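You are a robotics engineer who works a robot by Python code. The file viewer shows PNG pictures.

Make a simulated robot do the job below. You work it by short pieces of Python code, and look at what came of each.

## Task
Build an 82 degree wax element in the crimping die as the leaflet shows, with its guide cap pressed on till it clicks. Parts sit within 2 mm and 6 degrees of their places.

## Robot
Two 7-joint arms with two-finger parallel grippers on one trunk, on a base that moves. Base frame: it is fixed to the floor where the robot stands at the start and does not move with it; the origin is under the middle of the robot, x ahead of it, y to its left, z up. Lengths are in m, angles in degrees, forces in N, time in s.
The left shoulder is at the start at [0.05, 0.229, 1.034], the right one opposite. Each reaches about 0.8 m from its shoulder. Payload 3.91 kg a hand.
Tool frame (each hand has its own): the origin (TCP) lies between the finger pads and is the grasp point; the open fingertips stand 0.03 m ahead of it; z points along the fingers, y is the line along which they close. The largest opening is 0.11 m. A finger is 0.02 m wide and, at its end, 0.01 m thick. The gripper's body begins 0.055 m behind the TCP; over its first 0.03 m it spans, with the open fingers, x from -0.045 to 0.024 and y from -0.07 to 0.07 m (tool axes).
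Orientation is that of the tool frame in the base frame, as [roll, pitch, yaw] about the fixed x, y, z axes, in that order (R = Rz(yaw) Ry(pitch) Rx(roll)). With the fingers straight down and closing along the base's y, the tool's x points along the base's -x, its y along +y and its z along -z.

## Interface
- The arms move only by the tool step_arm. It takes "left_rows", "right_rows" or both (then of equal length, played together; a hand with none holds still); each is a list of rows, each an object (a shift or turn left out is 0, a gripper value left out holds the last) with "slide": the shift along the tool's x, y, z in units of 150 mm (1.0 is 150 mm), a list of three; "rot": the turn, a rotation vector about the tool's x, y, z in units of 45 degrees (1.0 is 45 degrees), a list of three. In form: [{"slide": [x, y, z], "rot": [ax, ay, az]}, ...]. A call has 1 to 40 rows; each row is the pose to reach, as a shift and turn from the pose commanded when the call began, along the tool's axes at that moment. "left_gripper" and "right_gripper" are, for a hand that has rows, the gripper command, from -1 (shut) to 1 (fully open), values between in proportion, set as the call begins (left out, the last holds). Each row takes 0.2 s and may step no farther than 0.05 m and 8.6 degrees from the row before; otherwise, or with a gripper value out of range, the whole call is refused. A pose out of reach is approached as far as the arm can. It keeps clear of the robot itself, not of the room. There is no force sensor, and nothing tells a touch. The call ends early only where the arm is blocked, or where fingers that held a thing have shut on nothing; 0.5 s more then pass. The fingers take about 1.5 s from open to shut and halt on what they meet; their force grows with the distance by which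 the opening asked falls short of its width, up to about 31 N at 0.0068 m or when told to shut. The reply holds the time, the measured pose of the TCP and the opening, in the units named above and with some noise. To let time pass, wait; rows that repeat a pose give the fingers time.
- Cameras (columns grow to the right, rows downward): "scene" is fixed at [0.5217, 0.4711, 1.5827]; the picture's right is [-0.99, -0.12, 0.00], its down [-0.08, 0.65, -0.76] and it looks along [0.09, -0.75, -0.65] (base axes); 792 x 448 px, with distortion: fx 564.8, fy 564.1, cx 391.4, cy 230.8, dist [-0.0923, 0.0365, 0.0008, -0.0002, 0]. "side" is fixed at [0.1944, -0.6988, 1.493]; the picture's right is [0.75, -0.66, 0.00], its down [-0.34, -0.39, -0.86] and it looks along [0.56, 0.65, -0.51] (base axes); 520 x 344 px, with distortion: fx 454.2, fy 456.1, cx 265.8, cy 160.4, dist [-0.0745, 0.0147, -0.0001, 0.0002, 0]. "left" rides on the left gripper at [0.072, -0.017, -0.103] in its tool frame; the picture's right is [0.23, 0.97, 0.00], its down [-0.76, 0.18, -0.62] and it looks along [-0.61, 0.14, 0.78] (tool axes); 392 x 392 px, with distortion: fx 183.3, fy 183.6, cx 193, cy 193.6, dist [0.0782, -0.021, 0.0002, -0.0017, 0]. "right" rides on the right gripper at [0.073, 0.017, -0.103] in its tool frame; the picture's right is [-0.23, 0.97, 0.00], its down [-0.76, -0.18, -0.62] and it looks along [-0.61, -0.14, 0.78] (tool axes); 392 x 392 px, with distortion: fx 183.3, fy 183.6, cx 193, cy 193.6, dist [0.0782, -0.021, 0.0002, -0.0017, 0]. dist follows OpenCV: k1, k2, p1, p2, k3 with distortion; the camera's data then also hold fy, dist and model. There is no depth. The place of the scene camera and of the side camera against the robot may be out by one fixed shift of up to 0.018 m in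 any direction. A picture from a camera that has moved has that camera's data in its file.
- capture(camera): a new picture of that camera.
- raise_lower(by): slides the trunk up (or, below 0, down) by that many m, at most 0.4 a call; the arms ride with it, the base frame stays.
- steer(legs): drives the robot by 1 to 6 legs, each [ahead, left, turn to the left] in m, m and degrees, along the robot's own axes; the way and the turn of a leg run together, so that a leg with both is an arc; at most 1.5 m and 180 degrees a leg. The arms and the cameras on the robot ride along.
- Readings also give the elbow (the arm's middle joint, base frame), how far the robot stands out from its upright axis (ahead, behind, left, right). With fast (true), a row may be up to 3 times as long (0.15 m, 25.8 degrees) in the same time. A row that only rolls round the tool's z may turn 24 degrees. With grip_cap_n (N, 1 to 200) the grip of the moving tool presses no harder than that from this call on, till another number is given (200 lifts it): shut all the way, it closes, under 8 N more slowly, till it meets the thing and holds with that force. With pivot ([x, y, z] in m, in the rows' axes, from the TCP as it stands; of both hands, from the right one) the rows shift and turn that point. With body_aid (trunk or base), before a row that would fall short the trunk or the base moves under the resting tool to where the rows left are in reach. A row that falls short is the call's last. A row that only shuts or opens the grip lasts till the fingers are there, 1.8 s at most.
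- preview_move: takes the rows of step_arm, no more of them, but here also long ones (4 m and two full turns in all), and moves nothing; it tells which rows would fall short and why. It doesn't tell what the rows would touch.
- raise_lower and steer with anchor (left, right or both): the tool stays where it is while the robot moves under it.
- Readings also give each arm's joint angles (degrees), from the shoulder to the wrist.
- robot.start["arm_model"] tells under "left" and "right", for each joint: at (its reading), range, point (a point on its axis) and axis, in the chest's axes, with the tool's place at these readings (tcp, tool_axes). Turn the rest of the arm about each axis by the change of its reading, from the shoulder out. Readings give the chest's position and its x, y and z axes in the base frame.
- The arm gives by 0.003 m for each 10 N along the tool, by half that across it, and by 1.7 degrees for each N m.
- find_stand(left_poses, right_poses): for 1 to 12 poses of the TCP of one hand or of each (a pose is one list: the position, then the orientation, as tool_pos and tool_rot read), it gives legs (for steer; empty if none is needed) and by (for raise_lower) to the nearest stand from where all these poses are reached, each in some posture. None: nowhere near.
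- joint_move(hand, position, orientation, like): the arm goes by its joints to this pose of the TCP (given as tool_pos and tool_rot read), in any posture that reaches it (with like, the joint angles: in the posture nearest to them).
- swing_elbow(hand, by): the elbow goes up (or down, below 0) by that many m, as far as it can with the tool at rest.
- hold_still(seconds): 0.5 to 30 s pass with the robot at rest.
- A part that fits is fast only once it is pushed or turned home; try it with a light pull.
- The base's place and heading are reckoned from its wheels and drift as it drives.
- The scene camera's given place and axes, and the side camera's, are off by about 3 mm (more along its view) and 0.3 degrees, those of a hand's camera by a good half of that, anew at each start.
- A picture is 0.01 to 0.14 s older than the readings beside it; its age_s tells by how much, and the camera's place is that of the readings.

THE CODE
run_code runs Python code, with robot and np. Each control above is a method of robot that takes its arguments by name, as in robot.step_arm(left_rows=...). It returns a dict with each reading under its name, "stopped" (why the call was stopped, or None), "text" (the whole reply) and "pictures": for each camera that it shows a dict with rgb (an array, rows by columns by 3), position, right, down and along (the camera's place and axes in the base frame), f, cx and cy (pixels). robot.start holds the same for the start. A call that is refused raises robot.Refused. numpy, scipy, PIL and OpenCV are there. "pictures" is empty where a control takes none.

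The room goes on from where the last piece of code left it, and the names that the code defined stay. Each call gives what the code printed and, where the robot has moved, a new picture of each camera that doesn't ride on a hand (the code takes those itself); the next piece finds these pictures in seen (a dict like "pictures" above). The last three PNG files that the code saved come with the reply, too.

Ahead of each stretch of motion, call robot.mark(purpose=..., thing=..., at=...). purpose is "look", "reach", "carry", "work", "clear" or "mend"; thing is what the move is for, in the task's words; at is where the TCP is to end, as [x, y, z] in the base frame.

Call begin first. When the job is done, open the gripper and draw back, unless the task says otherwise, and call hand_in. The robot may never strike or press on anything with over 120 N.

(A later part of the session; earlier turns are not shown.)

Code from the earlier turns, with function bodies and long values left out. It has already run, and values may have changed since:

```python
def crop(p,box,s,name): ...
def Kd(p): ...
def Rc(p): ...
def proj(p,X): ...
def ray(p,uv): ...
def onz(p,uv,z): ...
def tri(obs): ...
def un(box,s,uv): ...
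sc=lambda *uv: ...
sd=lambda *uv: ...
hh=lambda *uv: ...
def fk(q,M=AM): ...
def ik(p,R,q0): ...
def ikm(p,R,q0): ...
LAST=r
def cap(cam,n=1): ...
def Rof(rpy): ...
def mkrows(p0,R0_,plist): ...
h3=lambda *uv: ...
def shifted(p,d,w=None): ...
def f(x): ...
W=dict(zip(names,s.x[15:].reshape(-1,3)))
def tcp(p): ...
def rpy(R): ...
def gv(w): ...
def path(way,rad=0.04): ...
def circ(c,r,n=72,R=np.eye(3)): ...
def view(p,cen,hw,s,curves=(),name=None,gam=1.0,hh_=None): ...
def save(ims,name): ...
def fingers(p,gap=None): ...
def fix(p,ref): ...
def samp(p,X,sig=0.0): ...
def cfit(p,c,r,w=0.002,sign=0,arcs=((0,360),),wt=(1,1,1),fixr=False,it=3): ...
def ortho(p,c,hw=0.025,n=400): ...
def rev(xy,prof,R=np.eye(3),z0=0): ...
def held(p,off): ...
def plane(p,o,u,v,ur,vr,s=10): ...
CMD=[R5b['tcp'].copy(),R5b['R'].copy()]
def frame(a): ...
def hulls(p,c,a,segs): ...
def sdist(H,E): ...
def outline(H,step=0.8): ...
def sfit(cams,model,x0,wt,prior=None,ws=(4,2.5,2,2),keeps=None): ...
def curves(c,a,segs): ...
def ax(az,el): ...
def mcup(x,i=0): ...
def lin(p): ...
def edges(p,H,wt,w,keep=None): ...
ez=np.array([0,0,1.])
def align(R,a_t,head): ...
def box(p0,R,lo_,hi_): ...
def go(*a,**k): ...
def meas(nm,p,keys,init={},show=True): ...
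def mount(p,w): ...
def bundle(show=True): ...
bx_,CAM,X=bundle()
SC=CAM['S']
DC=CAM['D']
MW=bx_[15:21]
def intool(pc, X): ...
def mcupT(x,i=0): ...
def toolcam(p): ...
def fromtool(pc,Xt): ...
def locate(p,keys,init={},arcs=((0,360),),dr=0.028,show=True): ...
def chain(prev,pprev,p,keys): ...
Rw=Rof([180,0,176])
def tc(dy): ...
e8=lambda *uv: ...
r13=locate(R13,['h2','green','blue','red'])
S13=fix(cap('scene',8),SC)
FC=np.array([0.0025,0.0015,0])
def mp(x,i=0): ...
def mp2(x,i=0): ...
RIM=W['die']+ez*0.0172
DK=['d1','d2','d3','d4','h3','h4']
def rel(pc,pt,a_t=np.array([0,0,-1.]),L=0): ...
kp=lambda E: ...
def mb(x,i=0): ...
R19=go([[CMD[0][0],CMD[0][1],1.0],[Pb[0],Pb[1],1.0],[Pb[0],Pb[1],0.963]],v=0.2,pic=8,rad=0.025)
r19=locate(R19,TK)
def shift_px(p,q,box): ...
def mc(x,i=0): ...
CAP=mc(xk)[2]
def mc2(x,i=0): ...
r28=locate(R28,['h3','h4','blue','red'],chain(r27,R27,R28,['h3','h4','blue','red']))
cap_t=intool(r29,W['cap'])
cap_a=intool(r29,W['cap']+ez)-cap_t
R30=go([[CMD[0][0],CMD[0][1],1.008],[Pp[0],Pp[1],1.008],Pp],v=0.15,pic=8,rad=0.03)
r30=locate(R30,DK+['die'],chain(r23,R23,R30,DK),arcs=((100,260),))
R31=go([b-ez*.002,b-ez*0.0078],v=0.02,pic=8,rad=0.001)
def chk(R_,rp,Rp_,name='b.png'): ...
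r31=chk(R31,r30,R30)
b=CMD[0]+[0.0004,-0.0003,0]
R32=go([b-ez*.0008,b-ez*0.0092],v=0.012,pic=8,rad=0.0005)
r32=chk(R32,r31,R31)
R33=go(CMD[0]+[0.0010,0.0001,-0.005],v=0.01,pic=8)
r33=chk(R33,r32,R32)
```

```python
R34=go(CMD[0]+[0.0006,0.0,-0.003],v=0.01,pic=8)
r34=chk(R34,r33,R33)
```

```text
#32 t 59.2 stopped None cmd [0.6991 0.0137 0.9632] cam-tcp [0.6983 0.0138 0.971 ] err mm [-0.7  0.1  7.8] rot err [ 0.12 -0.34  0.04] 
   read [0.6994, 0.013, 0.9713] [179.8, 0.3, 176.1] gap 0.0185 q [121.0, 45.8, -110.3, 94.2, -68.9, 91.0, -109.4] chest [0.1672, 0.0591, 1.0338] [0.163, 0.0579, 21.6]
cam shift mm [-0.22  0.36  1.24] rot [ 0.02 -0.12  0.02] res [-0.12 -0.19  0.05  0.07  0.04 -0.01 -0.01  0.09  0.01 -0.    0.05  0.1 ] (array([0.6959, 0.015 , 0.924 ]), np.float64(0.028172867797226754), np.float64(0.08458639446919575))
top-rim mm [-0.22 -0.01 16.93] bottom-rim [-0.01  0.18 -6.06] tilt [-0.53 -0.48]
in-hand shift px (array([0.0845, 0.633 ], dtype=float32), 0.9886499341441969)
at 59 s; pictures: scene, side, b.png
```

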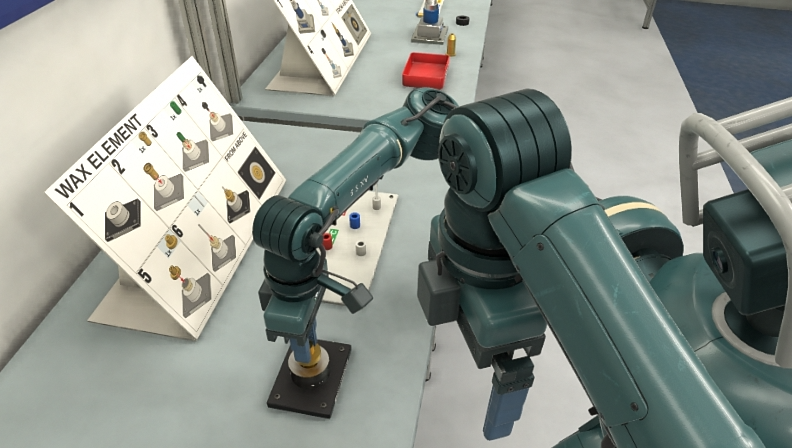

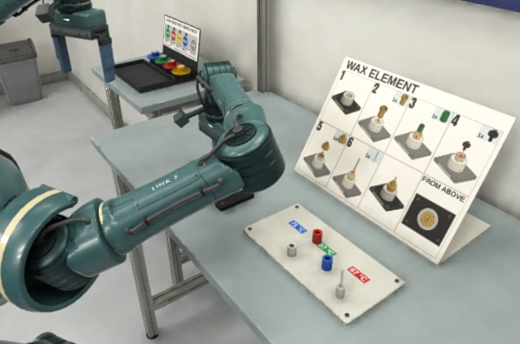

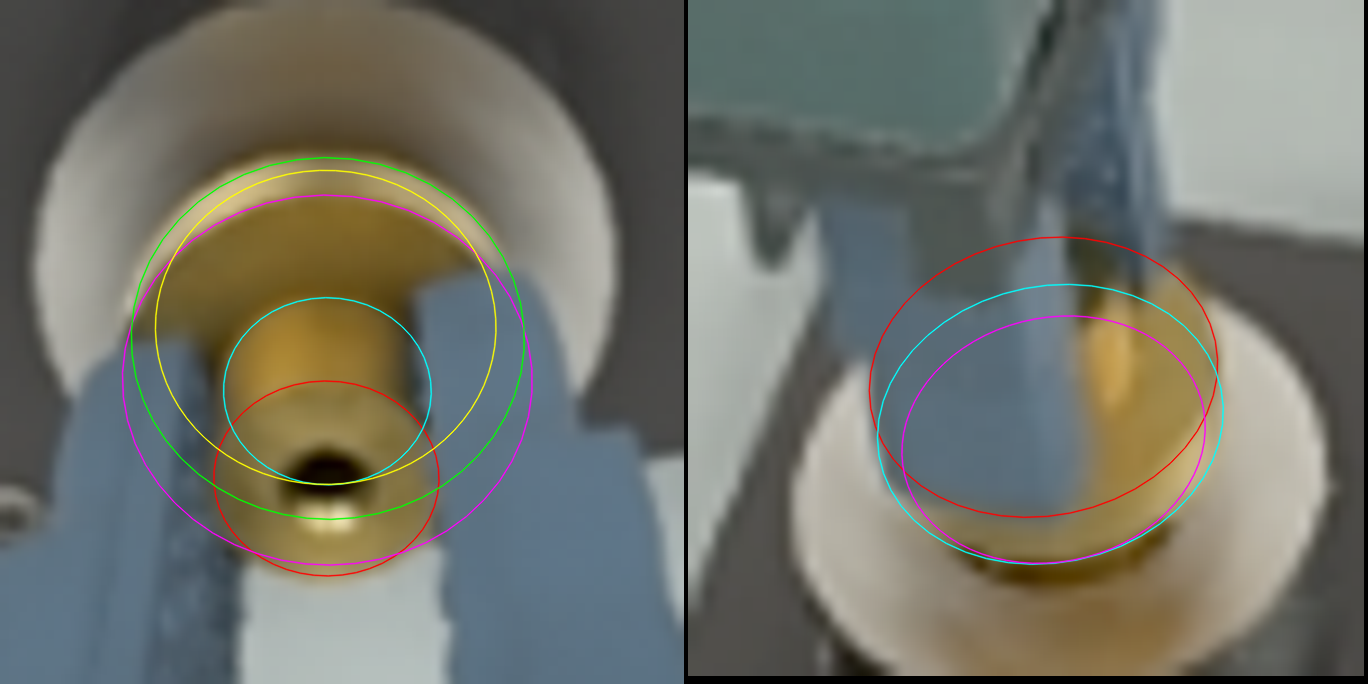

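```python
robot.mark(purpose="work",thing="light pull on the guide cap to check it has clicked",at=[0.6978,0.0139,0.978])
R35=go([0.6978,0.0139,0.9783],v=0.025,pic=8)
r35=chk(R35,r34,R34)
S35=fix(cap('scene',12),SC)
save([view(p,W['die']+ez*.012,16,14,gam=.8) for p in [r34['S'],S35,r31['S']]],'a.png')
```

```text
#33 t 60.3 stopped None cmd [0.6978 0.0139 0.9783] cam-tcp [0.6986 0.015  0.9771] err mm [ 0.8  1.1 -1.2] rot err [ 0.01 -0.11  0.05] 
   read [0.6987, 0.0154, 0.9769] [179.9, 0.2, 176.1] gap 0.0182 q [121.5, 45.6, -109.8, 94.0, -68.5, 92.0, -109.3] chest [0.1674, 0.0585, 1.0327] [0.1671, 0.0561, 22.1]
cam shift mm [-0.54 -0.76  0.14] rot [-0.   -0.13  0.02] res [-0.08  0.01  0.1  -0.05 -0.03 -0.01  0.03  0.05  0.01  0.02  0.02  0.04] (array([0.6958, 0.0151, 0.924 ]), np.float64(0.028127768090934792), np.float64(0.08477321543096958))
top-rim mm [-0.28  0.03 22.01] bottom-rim [-0.16  0.17 -0.99] tilt [-0.31 -0.35]
in-hand shift px (array([0.0738, 0.5907], dtype=float32), 0.9900970560865121)
at 60 s; pictures: scene, side, b.png, a.png
```

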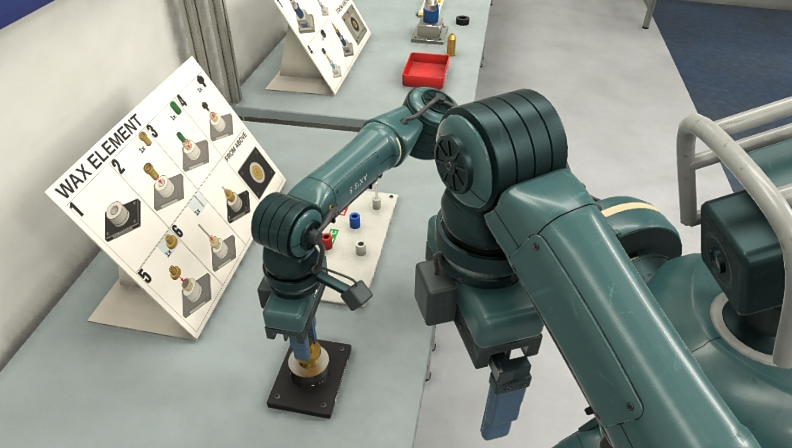

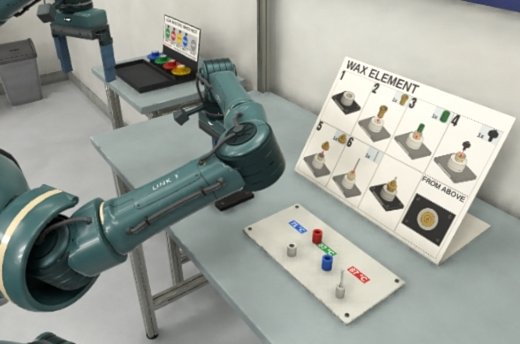

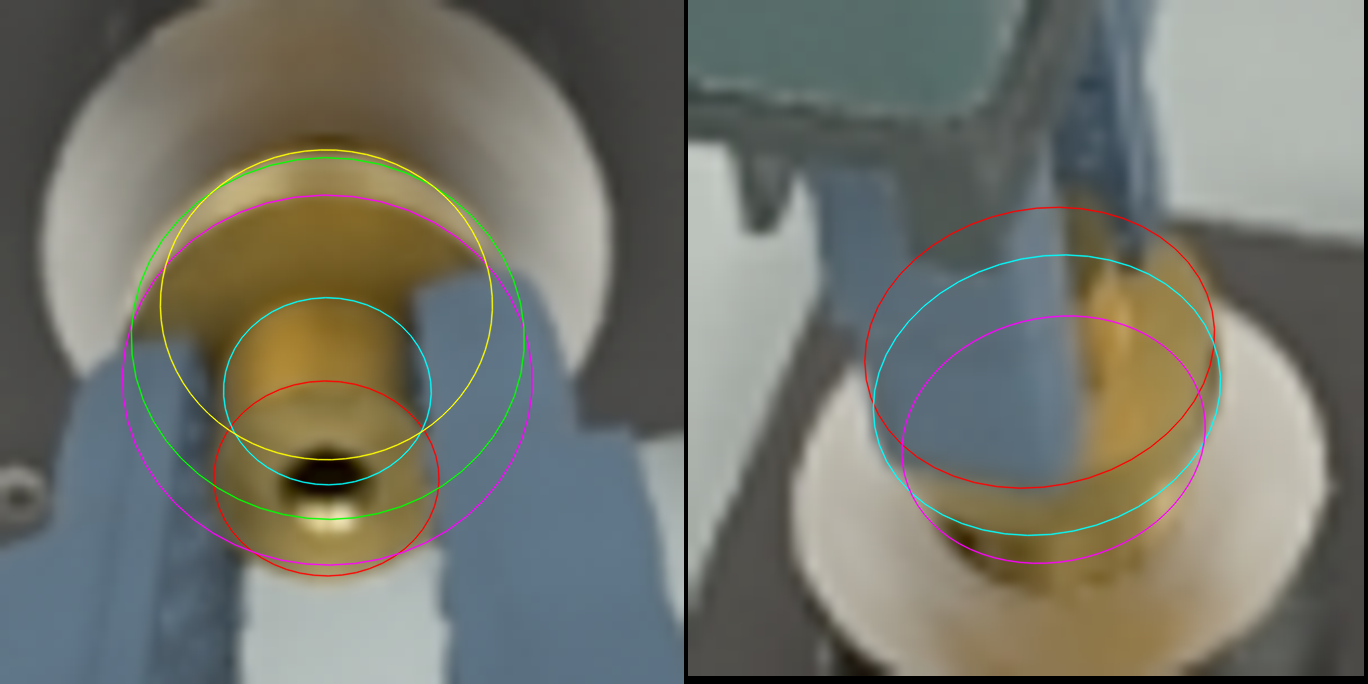

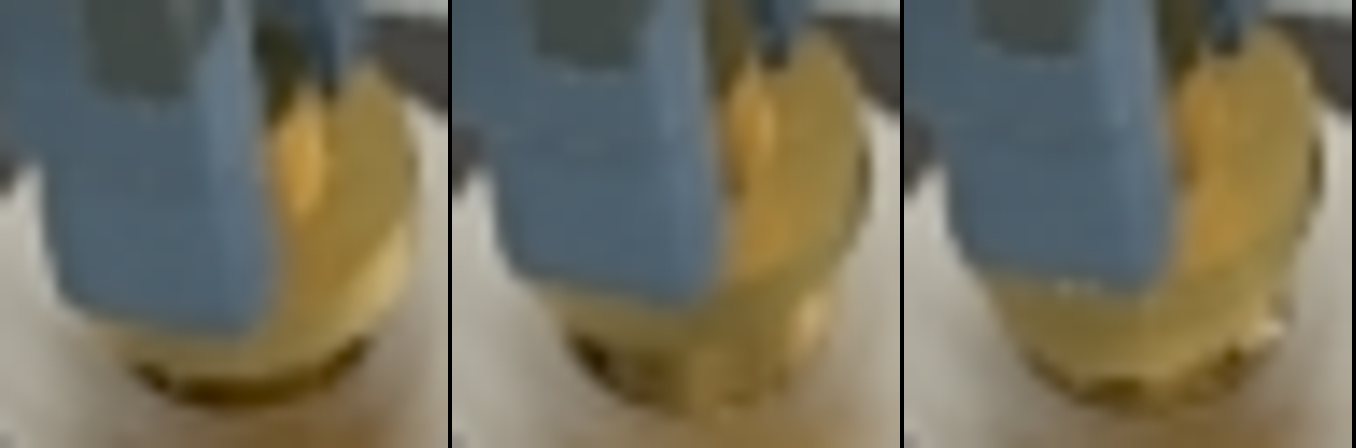

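```python
robot.mark(purpose="work",thing="seat the capped cup back in the die",at=[0.698,0.0139,0.972])
R36=go([0.6981,0.0139,0.9718],v=0.02,pic=6)
r36=chk(R36,r35,R35,'c.png')
robot.mark(purpose="clear",thing="guide cap",at=[float(v) for v in CMD[0]])
R37=go(CMD[0]+ez*0.004,grip=0.03,n=1,pic=8) if False else go(CMD[0],grip=0.03,n=1,pic=8)
r37=locate(R37,['d2','d3','h3','h4','die'],chain(r36,R36,R37,DK),arcs=((110,250),))
view(r37,(195,160),35,10,curves(RIM+ez*.018,ez,CAP),'c.png',gam=.7)
for h in(0.017,0.018):print(cfit(r37,RIM+ez*h,0.004,0.001,1,arcs=((80,280),)))
print(cfit(r28,W['cap'],0.004,0.001,1,arcs=((80,280),)),W['cap'])
W['pin']=np.array([0.6542,-0.3726,0.9502])
PIN=[[(0.0025,0),(0.0025,-0.04)]]
hc=np.array([0.6545,-0.3728,0.9095])
cv_=curves(W['pin'],ez,PIN)+[circ(hc,.008),circ(hc-ez*.018,.008)]
save([view(r13,W['pin']-ez*.028,42,8,cv_,hh_=26),view(r19,W['pin']-ez*.028,32,9,cv_,hh_=28)],'a.png')
save([view(CAM['R2'],W['pin']-ez*.028,22,12,cv_),view(CAM['R3'],W['pin']-ez*.025,30,9,cv_),view(S13,W['pin']-ez*.028,12,14,cv_,hh_=19)],'b.png')
```

```text
#34 t 61.1 stopped None cmd [0.6981 0.0139 0.9718] cam-tcp [0.6989 0.0153 0.9706] err mm [ 0.8  1.4 -1.2] rot err [-0.11  0.04  0.05] 
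   read [0.7, 0.0147, 0.9704] [-179.9, 0.0, 176.1] gap 0.0182 q [120.9, 45.6, -110.0, 94.1, -68.8, 91.5, -109.3] chest [0.167, 0.0584, 1.0329] [0.167, 0.056, 22.1]
cam shift mm [-0.64 -0.92  1.87] rot [ 0.   -0.17  0.02] res [ 0.01 -0.17  0.03  0.1  -0.01 -0.09 -0.03  0.18  0.02 -0.02 -0.01  0.09] (array([0.6959, 0.015 , 0.924 ]), np.float64(0.028148319772768694), np.float64(0.09002636243495611))
top-rim mm [-0.12  0.12 17.25] bottom-rim [-0.04  0.22 -5.75] tilt [-0.2  -0.23]
in-hand shift px (array([0.0619, 0.6342], dtype=float32), 0.9899128323334249)
#35 t 61.7 stopped None cmd [0.6981 0.0139 0.9718] cam-tcp [0.6987 0.0156 0.9704] err mm [ 0.6  1.7 -1.4] rot err [-0.1  -0.01  0.07] 
   read [0.6998, 0.015, 0.9702] [-179.9, 0.1, 176.1] gap 0.0302 q [120.9, 45.7, -109.9, 94.2, -68.9, 91.5, -109.2] chest [0.167, 0.0585, 1.0329] [0.167, 0.0561, 22.1]
cam shift mm [-0.59 -0.94  1.86] rot [ 0.   -0.15  0.05] res [ 0.01  0.15  0.02 -0.04  0.04 -0.05 -0.05  0.03] (array([0.6959, 0.015 , 0.924 ]), np.float64(0.028084691924712087), np.float64(0.0829566762555037))
c.png origin (160, 125) scale 10
(array([0.6958, 0.0148, 0.9582]), np.float64(0.0039930631417260665), np.float64(0.07486557618375836), np.float64(1.0))
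(array([0.6952, 0.015 , 0.9592]), np.float64(0.003958958325458078), np.float64(0.07436771369483539), np.float64(1.0))
(array([ 0.7281, -0.1863,  0.9141]), np.float64(0.003969398955736679), np.float64(0.07305899513114593), np.float64(1.0)) [ 0.7279 -0.186   0.9141]
at 62 s; pictures: scene, side, c.png, a.png, b.png
```

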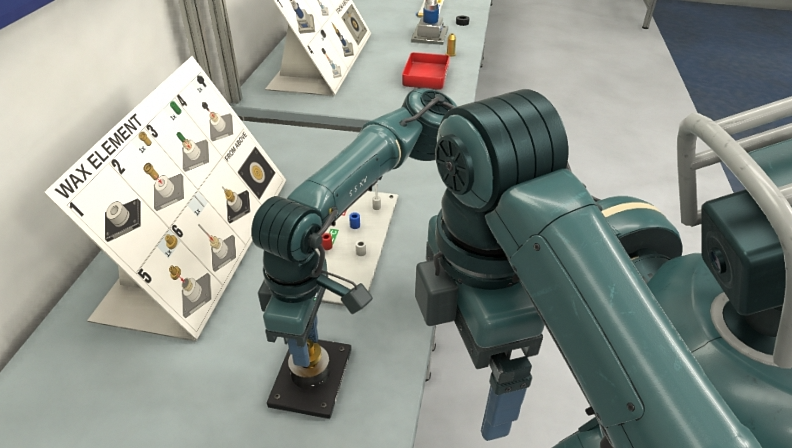

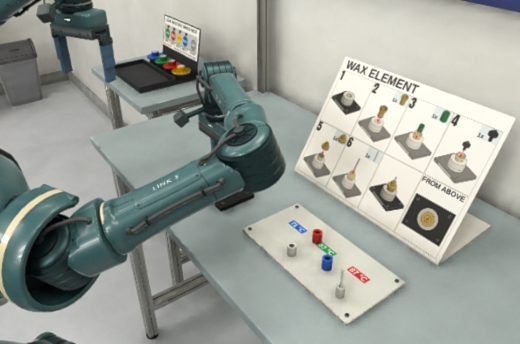

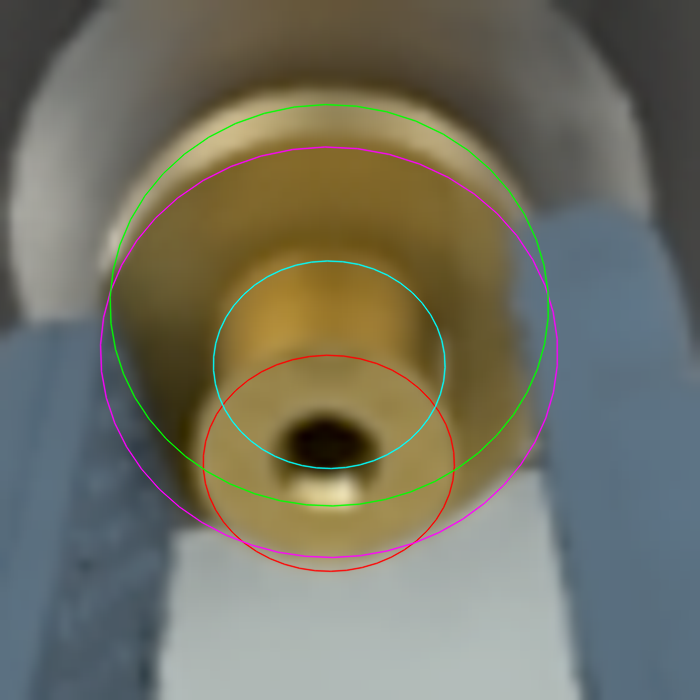

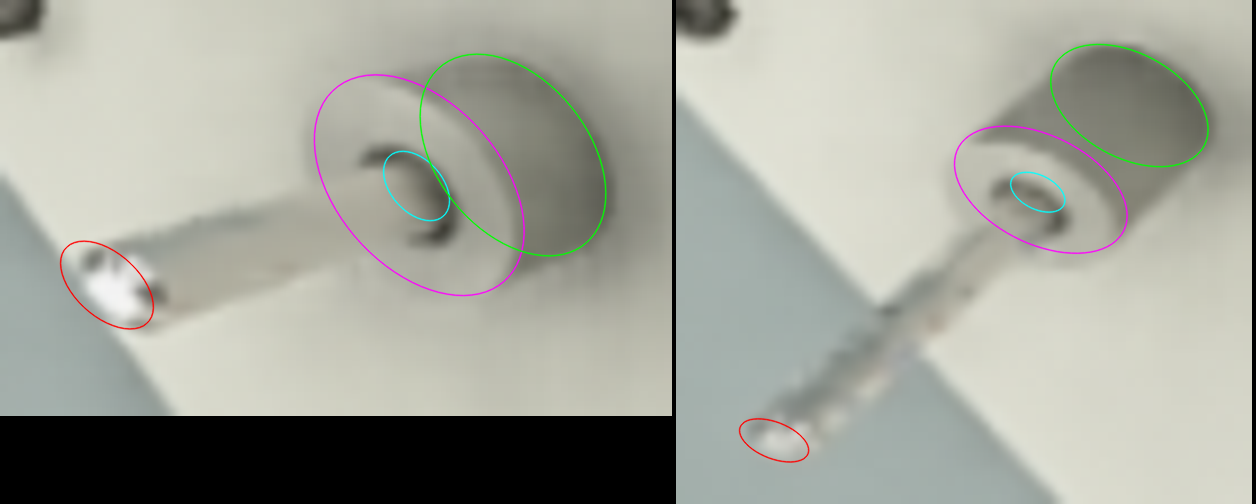

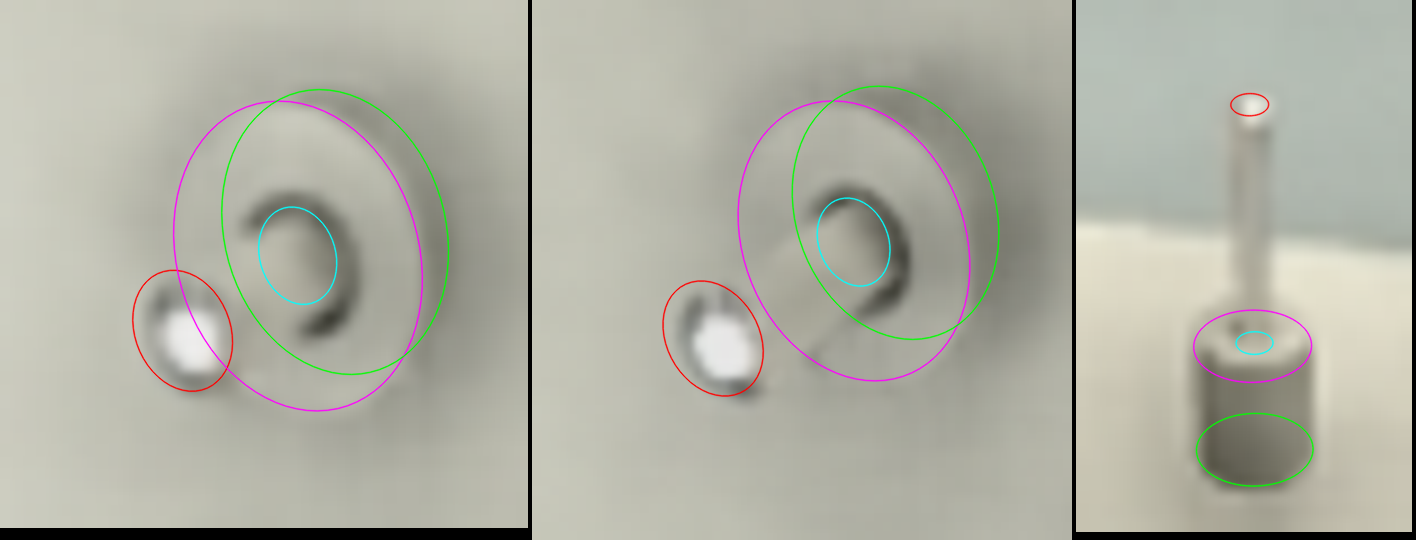

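```python
print(tri([(r13,un((int(round(proj(r13,W['pin']-ez*.028)[0][0]-42)),int(round(proj(r13,W['pin']-ez*.028)[0][1]-26))),8,(114,291))),
 (CAM['R2'],un(tuple(np.round(proj(CAM['R2'],W['pin']-ez*.028)[0]-22)),12,(188,340))),
 (CAM['R3'],un(tuple(np.round(proj(CAM['R3'],W['pin']-ez*.025)[0]-30)),9,(720-532,348))),
 (r19,un((int(round(proj(r19,W['pin']-ez*.028)[0][0]-32)),int(round(proj(r19,W['pin']-ez*.028)[0][1]-28))),9,(778-676,440)))]))
W['pin']=np.array([0.6545,-0.3724,0.9498])
Pn=W['pin']-Rw@(FC+MW[3:6])
way=[[CMD[0][0],CMD[0][1],1.02],[Pn[0],Pn[1],1.015],[Pn[0],Pn[1],0.987]]
pv=robot.preview_move(right_rows=mkrows(CMD[0],CMD[1],[(w,Rw) for w in way+[[Pn[0],Pn[1],0.965],[Pn[0],Pn[1],1.03],[0.697,0.014,1.055],[0.697,0.014,0.99]]]))['text'];print(pv)
if pv.startswith('every'):
    robot.mark(purpose="reach",thing="steel pin",at=[float(Pn[0]),float(Pn[1]),0.966])
    R38=go(way,v=0.2,pic=10,rad=0.025)
    r38=locate(R38,['h1','h2','blue','red'],chain(r19,R19,R38,['h1','h2','blue','red']));print(intool(r38,W['pin']),LAST['right_elbow'])
    hc=np.array([0.6546,-0.3728,0.9112]);cv_=curves(W['pin'],ez,PIN)+[circ(hc,.008),circ(hc-ez*.02,.008)]
    crop(R38,(0,0,392,260),3,'a.png')
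    save([view(r38,(195,150),28,12,cv_),view(r38,(195,150),28,12)],'b.png')
    S38=fix(cap('scene',10),SC);D38=fix(cap('side',10),DC)
    cv_=curves(RIM+ez*.0175,ez,CAP)+[circ(W['die'],.0282)]
    save([view(S38,W['die']+ez*.02,26,12,cv_),view(D38,W['die']+ez*.02,18,16,cv_)],'c.png')
```

```text
(array([ 0.6546, -0.3726,  0.9499]), [array([ 0.1, -0. ]), array([-0.1, -0.1]), array([-0.2, -0.2]), array([0.2, 0.1])])
right hand would fall short: row 2, 3, 4, 5, 6 (row 2: joint 1, 6 at its end (1 is at the shoulder); short by 0.098 m and 0.0 degrees; another posture of the arm reaches the last pose; with body_aid the robot looks for a place from which the rows are in reach)
at 62 s; pictures: scene, side
```

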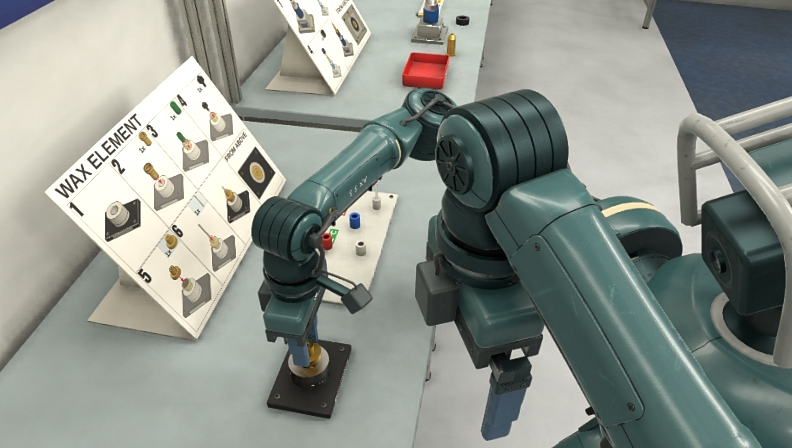

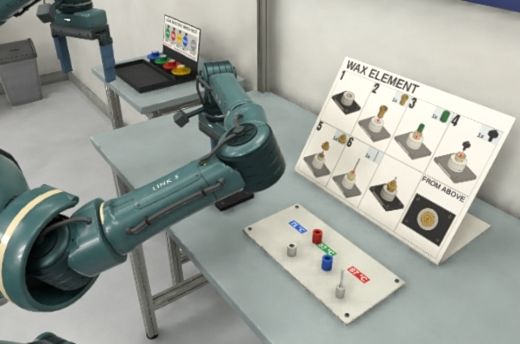

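```python
W['pin']=np.array([0.6546,-0.3726,0.9499]);Pn=W['pin']-Rw@(FC+MW[3:6])
for up in (0.05,0.065,0.08):
    ws_=[[0.68,-0.15,1.03],[Pn[0],Pn[1],1.01],[Pn[0],Pn[1],0.987],[Pn[0],Pn[1],0.965],[Pn[0],Pn[1],1.015],[0.675,-0.18,1.04],[0.697,0.014,1.055],[0.697,0.014,0.99]]
    print(up,robot.preview_move(right_rows=mkrows(CMD[0],CMD[1],[(np.array(w)-ez*up,Rw) for w in ws_]))['text'])
```

```text
0.05 every row is in reach
0.065 every row is in reach
0.08 every row is in reach
at 62 s; pictures: scene, side
```

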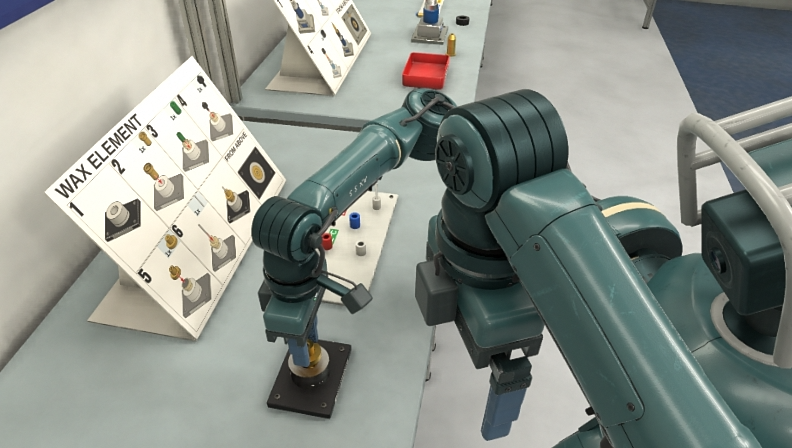

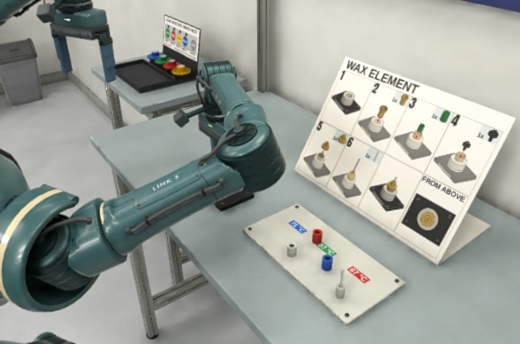

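```python
robot.mark(purpose="clear",thing="guide cap",at=[float(v) for v in CMD[0]+ez*.06])
r=robot.raise_lower(by=0.06);print(r['stopped'],r['right_tool_pos'],r['chest position'],r['right_joint angles'])
CMD[0]=CMD[0]+ez*0.06
Rx=cap('right',8);Rx['tcp'],Rx['R']=tcp(Rx);print(Rx['tcp']-CMD[0])
rx=locate(Rx,DK+['die'],chain(r37,R37,Rx,DK),arcs=((80,280),))
way=[[Pn[0],Pn[1],1.012],[Pn[0],Pn[1],0.987]]
pv=robot.preview_move(right_rows=mkrows(CMD[0],CMD[1],[(w,Rw) for w in way+[[Pn[0],Pn[1],0.965],[Pn[0],Pn[1],1.02],[0.697,0.014,1.06],[0.697,0.014,0.99]]]))['text'];print(pv)
if pv.startswith('every') and np.abs(Rx['tcp']-CMD[0]).max()<0.004:
    robot.mark(purpose="reach",thing="steel pin",at=[float(Pn[0]),float(Pn[1]),0.966])
    R38=go(way,v=0.2,pic=10,rad=0.04,grip=0.02)
    r38=locate(R38,['h1','h2','blue','red'],chain(r19,R19,R38,['h1','h2','blue','red']));print(intool(r38,W['pin']),LAST['right_elbow'])
    hc=np.array([0.6546,-0.3728,0.9112]);cv_=curves(W['pin'],ez,PIN)+[circ(hc,.008),circ(hc-ez*.02,.008)]
    crop(R38,(0,0,392,260),3,'a.png')
    save([view(r38,(195,150),28,12,cv_),view(r38,(195,150),28,12)],'b.png')
    S38=fix(cap('scene',10),SC);D38=fix(cap('side',10),DC)
    cv_=curves(RIM+ez*.0175,ez,CAP)+[circ(W['die'],.0282)]
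    save([view(S38,W['die']+ez*.02,26,10,cv_),view(D38,W['die']+ez*.02,18,14,cv_),view(rx,W['die']+ez*.02,30,8,cv_)],'c.png')
```

```text
None [0.6983, 0.0149, 1.0301] [0.1684, 0.0603, 1.0944] [121.6, 45.6, -111.3, 94.4, -68.4, 90.8, -109.4]
[ 0.0004  0.0011 -0.0011]
cam shift mm [-0.33 -1.06 -0.32] rot [ 0.01 -0.13 -0.1 ] res [ 0.06 -0.05  0.21 -0.04  0.11 -0.06 -0.12  0.16 -0.02  0.1  -0.04  0.02] (array([0.6961, 0.0151, 0.924 ]), np.float64(0.028258102081512984), np.float64(0.11303609461551567))
every row is in reach
#36 t 66.3 stopped None cmd [ 0.656  -0.3733  0.987 ] cam-tcp [ 0.6577 -0.3713  0.9865] err mm [ 1.7  2.  -0.5] rot err [-0.17  0.01  0.1 ] 
   read [0.6569, -0.3709, 0.9858] [-179.8, 0.0, 176.1] gap 0.0199 q [127.7, 101.4, -105.4, 96.1, -95.1, 112.3, -159.6] chest [0.1682, 0.0603, 1.0947] [0.167, 0.0561, 22.1]
cam shift mm [ 0.71  0.06 -0.21] rot [ 0.05 -0.07 -0.03] res [ 0.18  0.06 -0.04 -0.07 -0.03 -0.06 -0.04  0.09] 
[ 0.0049 -0.0007  0.0364] [0.3835, -0.4311, 1.0649]
at 66 s; pictures: scene, side, a.png, b.png, c.png
```

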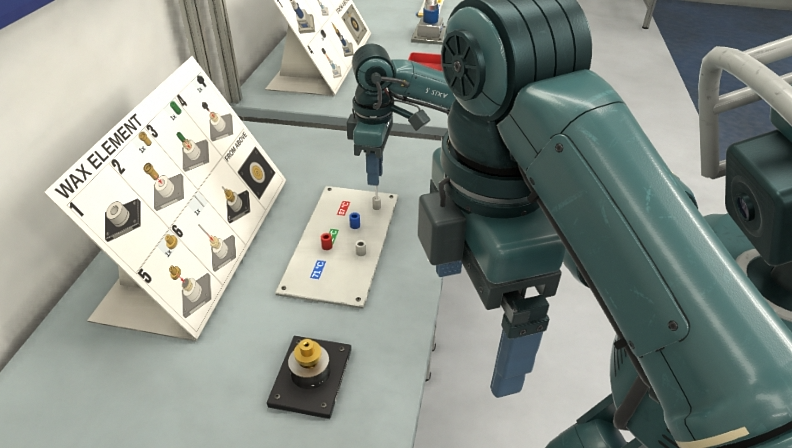

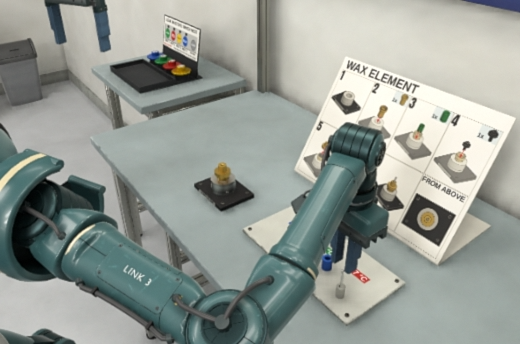

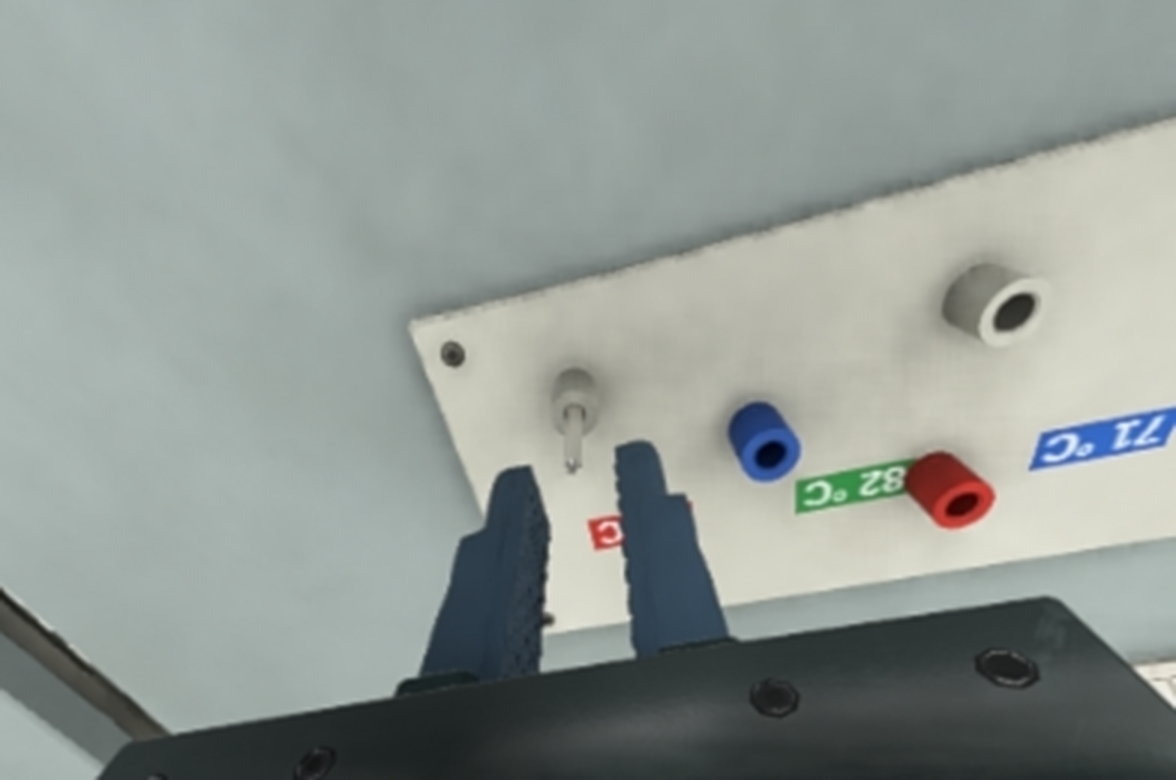

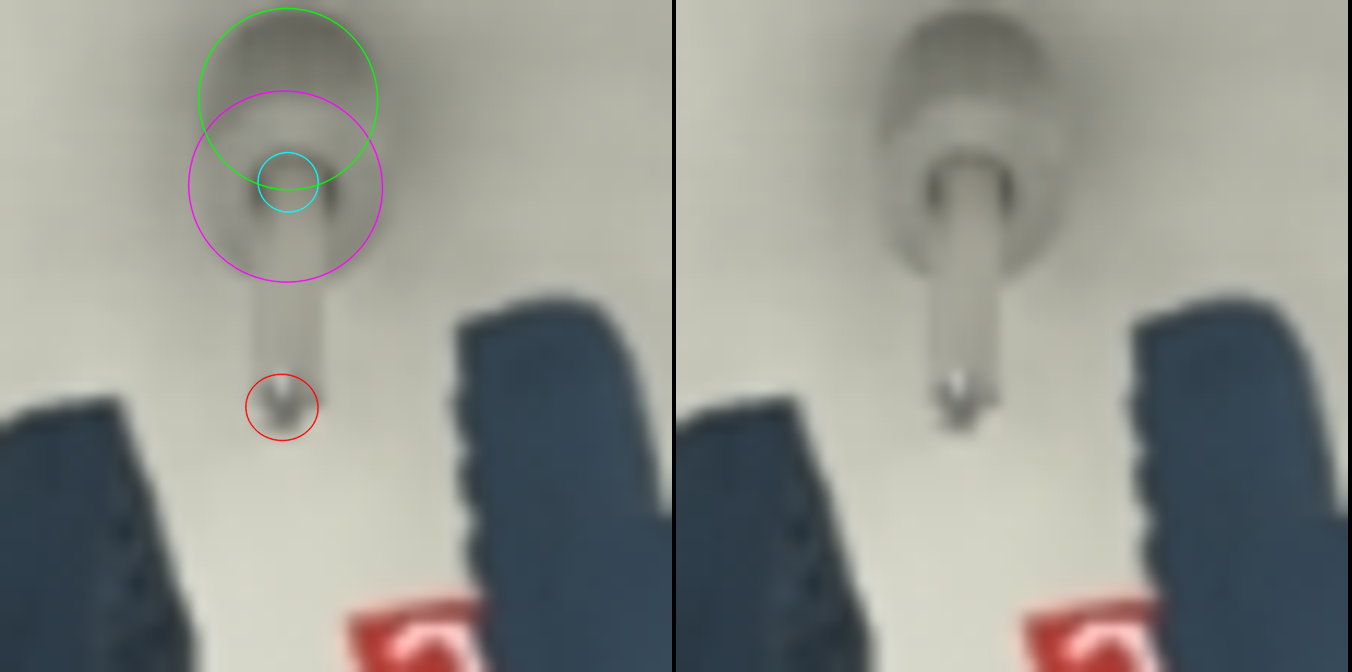

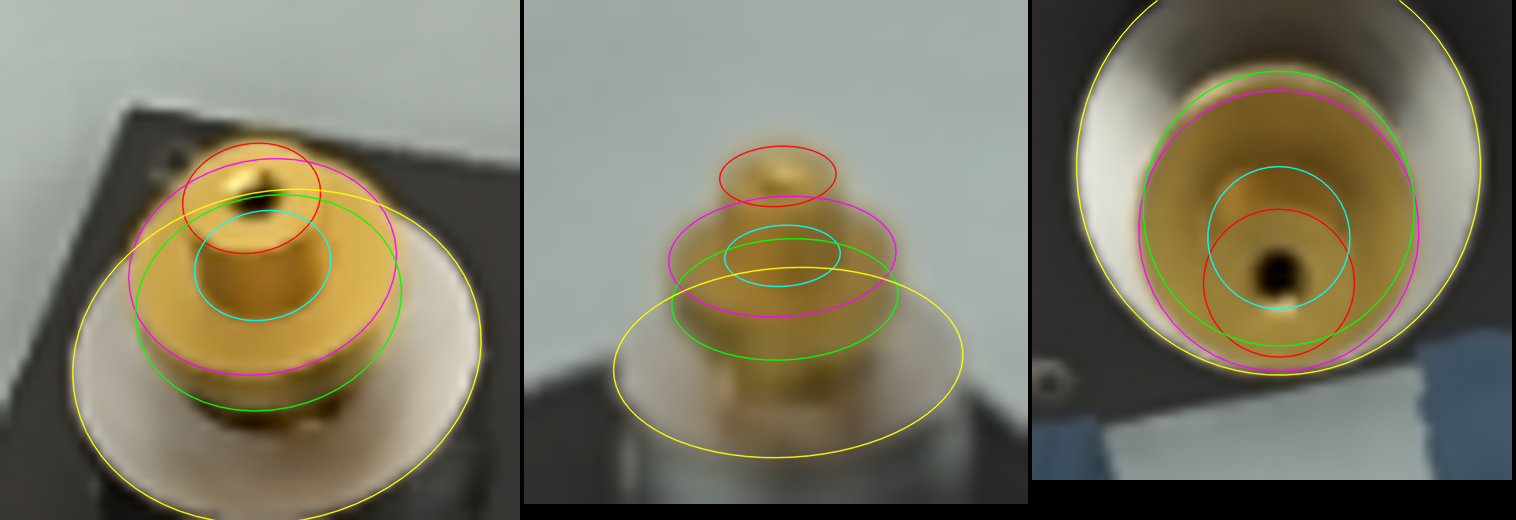

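```python
W['pin']=np.array([0.6546,-0.3722,0.9499])
d=intool(r38,W['pin'])-np.array([0.0026,0.00145,0.0162])
R39=go(CMD[0]+CMD[1]@d,v=0.04,pic=10,grip=0.015)
r39=locate(R39,['h2','blue','red'],chain(r38,R38,R39,['h2','blue','red']));print(intool(r39,W['pin']))
cv_=curves(W['pin'],ez,PIN)+[circ(hc+[0,.0005,0],.008)]
save([view(r39,(195,158),28,12,cv_),view(r39,(195,158),28,12,gam=.8)],'b.png')
```

```text
#37 t 67.4 stopped None cmd [ 0.6536 -0.3749  0.9668] cam-tcp [ 0.6532 -0.3734  0.9655] err mm [-0.4  1.4 -1.2] rot err [-0.24 -0.03  0.12] 
   read [0.6542, -0.3741, 0.9646] [-180.0, -0.1, 176.2] gap 0.0153 q [122.0, 103.3, -103.8, 97.6, -95.0, 108.2, -159.9] chest [0.1675, 0.0588, 1.0937] [0.167, 0.0561, 22.1]
cam shift mm [ 1.31 -0.21  0.43] rot [ 0.1  -0.04 -0.1 ] res [ 0.03 -0.05 -0.05  0.05  0.02 -0.  ] 
[0.0011 0.0024 0.0161]
at 67 s; pictures: scene, side, b.png
```

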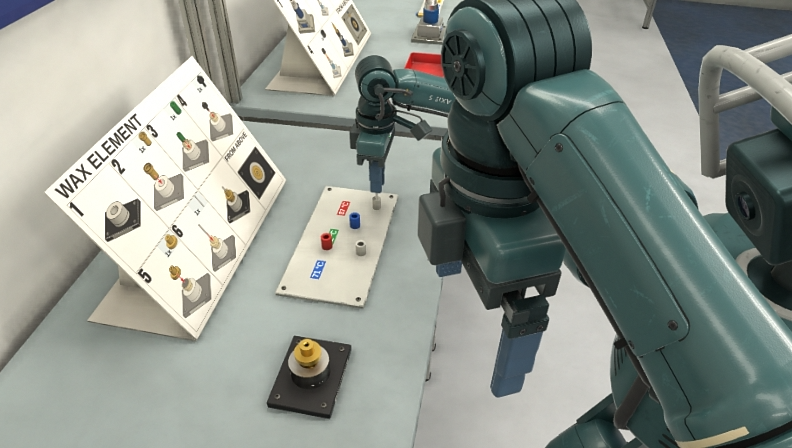

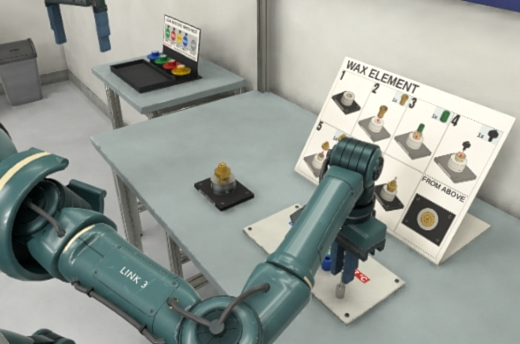

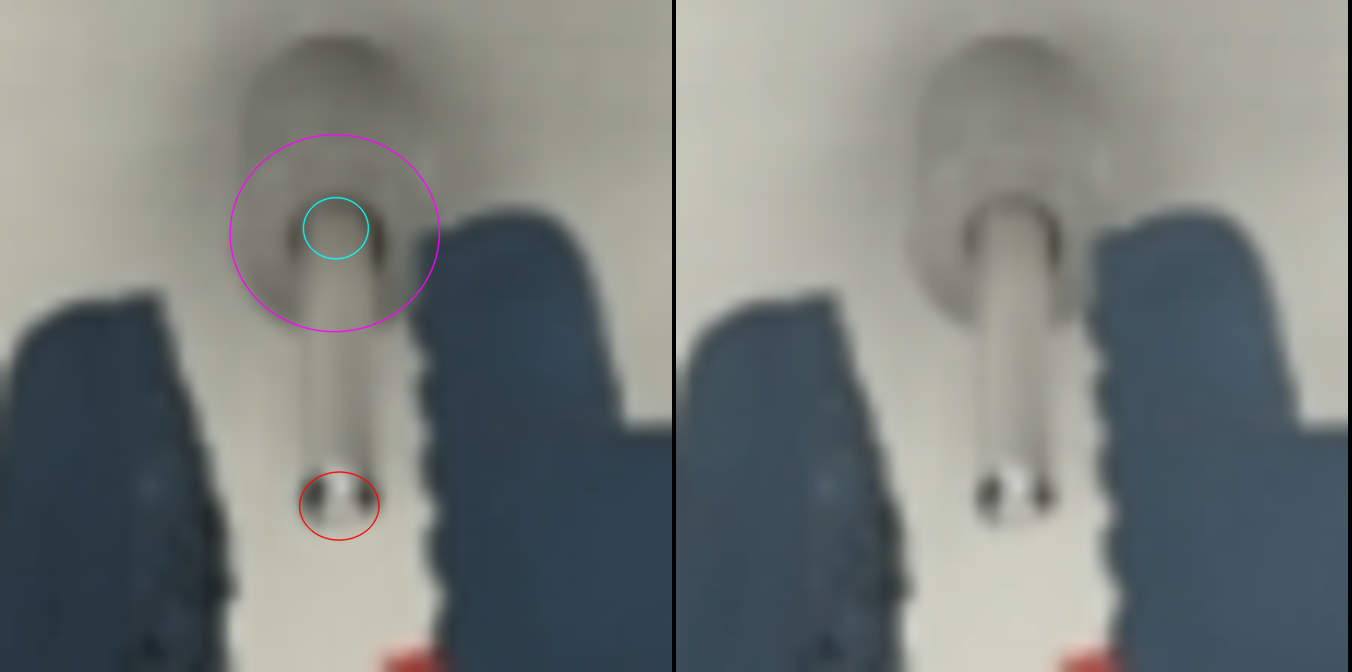

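```python
R40=go(CMD[0]+[0.0003,0.0007,0],grip=0,n=1,pic=10)
r40=locate(R40,['h2','blue','red'],chain(r39,R39,R40,['h2','blue','red']));print(intool(r40,W['pin']))
save([view(r40,(195,158),28,12,cv_),view(r40,(195,158),28,12,gam=.6)],'b.png')
S40=fix(cap('scene',10),SC);D40=fix(cap('side',10),DC)
save([view(p,W['pin']-ez*.02,14,14,curves(W['pin'],ez,PIN),hh_=24) for p in (S38,S40,D40)],'a.png')
```

```text
#38 t 68.2 stopped None cmd [ 0.6539 -0.3742  0.9668] cam-tcp [ 0.6533 -0.3732  0.9654] err mm [-0.6  1.  -1.4] rot err [-0.16 -0.03  0.14] 
   read [0.6542, -0.3739, 0.9645] [179.9, -0.1, 176.2] gap 0.0039 q [122.0, 103.3, -103.8, 97.5, -95.0, 108.1, -160.0] chest [0.1675, 0.0589, 1.0937] [0.167, 0.0561, 22.1]
cam shift mm [ 1.47 -0.17  0.24] rot [ 0.08 -0.03 -0.11] res [ 0.02 -0.04 -0.04  0.04  0.01  0.  ] 
[0.0013 0.0021 0.0158]
at 68 s; pictures: scene, side, b.png, a.png
```

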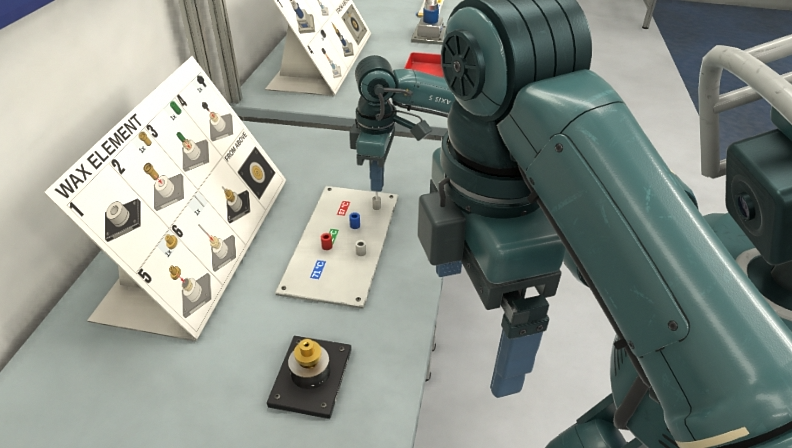

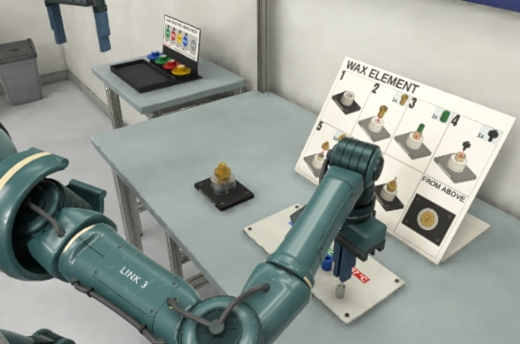

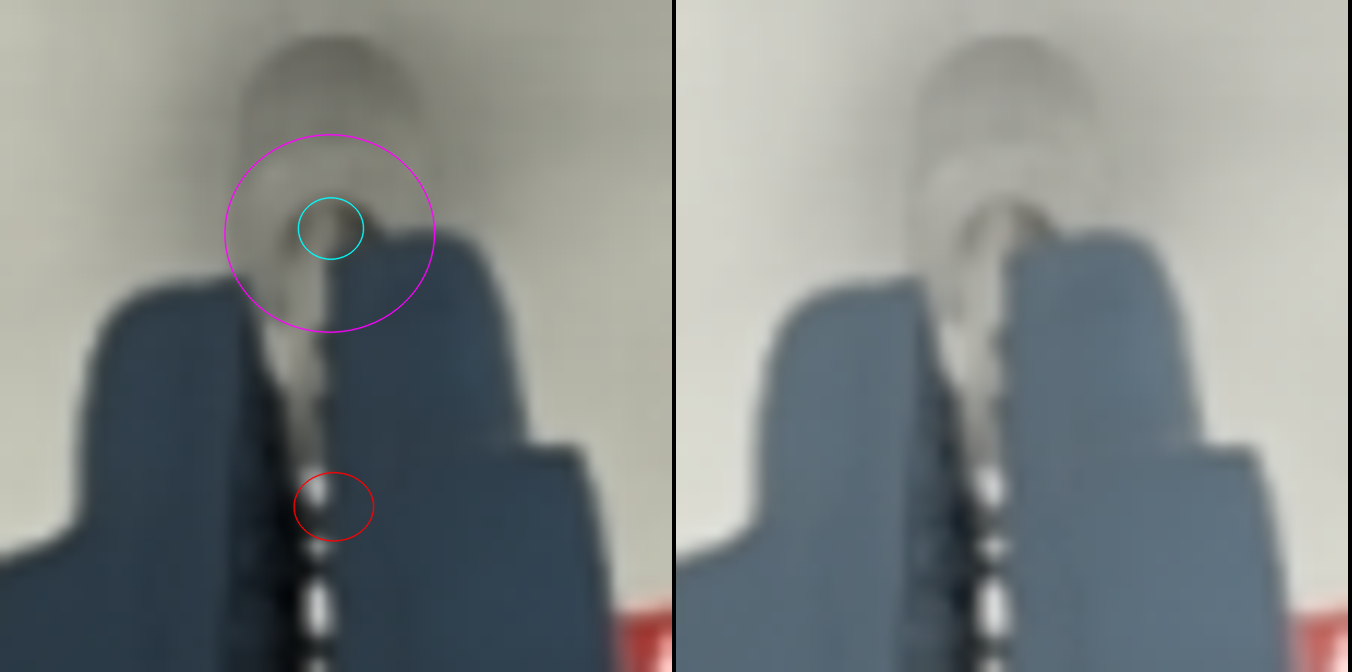

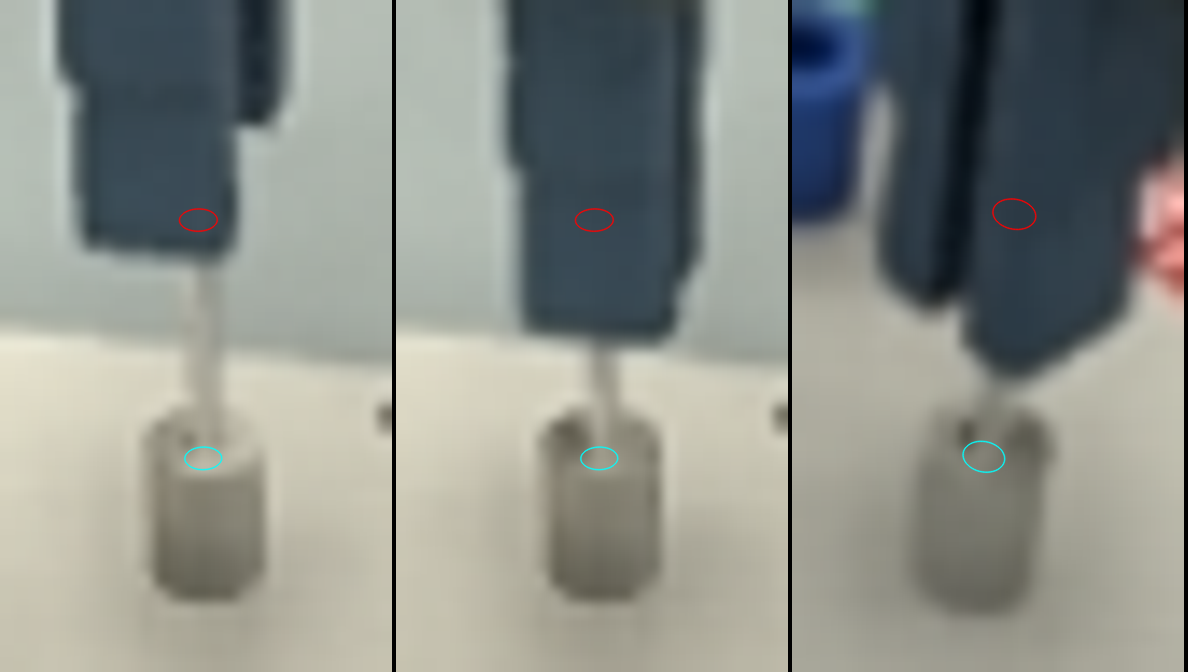

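```python
pin_t=np.array([0.0017,0.00145,0.0158]);pin_a=intool(r40,W['pin']+ez)-intool(r40,W['pin'])
HOLE=RIM+[-0.0005,0,0.0175]
Pp=HOLE+ez*(0.0585+0.005)-Rw@(pin_t+MW[3:6])+[0,0,0.001];print(Pp)
way=[[CMD[0][0],CMD[0][1],1.018],[0.675,-0.18,1.045],[Pp[0],Pp[1],1.056],Pp]
pv=robot.preview_move(right_rows=mkrows(CMD[0],CMD[1],[(w,Rw) for w in way+[Pp-ez*.05]]))['text'];print(pv)
if pv.startswith('every'):
    robot.mark(purpose="carry",thing="steel pin into the guide cap",at=[float(Pp[0]),float(Pp[1]),0.991])
    R41=go(way,v=0.13,pic=12,rad=0.02)
    r41=locate(R41,DK+['die'],chain(rx,Rx,R41,DK),arcs=((80,280),))
    m,a=rel(r41,pin_t,pin_a,0.0585)
    S41=fix(cap('scene',12),SC);D41=fix(cap('side',12),DC)
    PIN=[[(0.0025,0),(0.0025,-0.0585)]]
    cv_=curves(m,a,PIN)+[circ(HOLE,.004),circ(HOLE,.0094)]
    save([view(r41,(195,145),22,12,cv_,hh_=28),view(S41,HOLE+ez*.02,16,14,cv_,hh_=24),view(D41,HOLE+ez*.02,12,14,cv_,hh_=24)],'b.png')
    save([view(r41,(195,145),22,12,hh_=28),view(S41,HOLE+ez*.02,16,14,hh_=24),view(D41,HOLE+ez*.02,12,14,hh_=24)],'a.png')
```

```text
[0.696  0.0144 1.039 ]
every row is in reach
#39 t 73.1 stopped None cmd [0.696  0.0144 1.039 ] cam-tcp [0.6958 0.0141 1.0368] err mm [-0.3 -0.3 -2.2] rot err [-0.27  0.04  0.03] 
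   read [0.6967, 0.0152, 1.0359] [-179.8, 0.0, 176.1] gap 0.0035 q [112.4, 47.1, -97.1, 94.3, -74.2, 98.4, -106.9] chest [0.1684, 0.0593, 1.0945] [0.167, 0.056, 22.1]
cam shift mm [0.08 0.27 1.22] rot [ 0.03 -0.08  0.05] res [ 0.02 -0.06  0.   -0.07  0.09 -0.03 -0.15  0.1   0.   -0.02  0.11  0.14] (array([0.6959, 0.015 , 0.924 ]), np.float64(0.028226046891552066), np.float64(0.126288364920929))
top-rim mm [-0.51  0.01 81.07] bottom-rim [-0.52 -0.14 22.57] tilt [0.02 0.15]
at 73 s; pictures: scene, side, b.png, a.png
```

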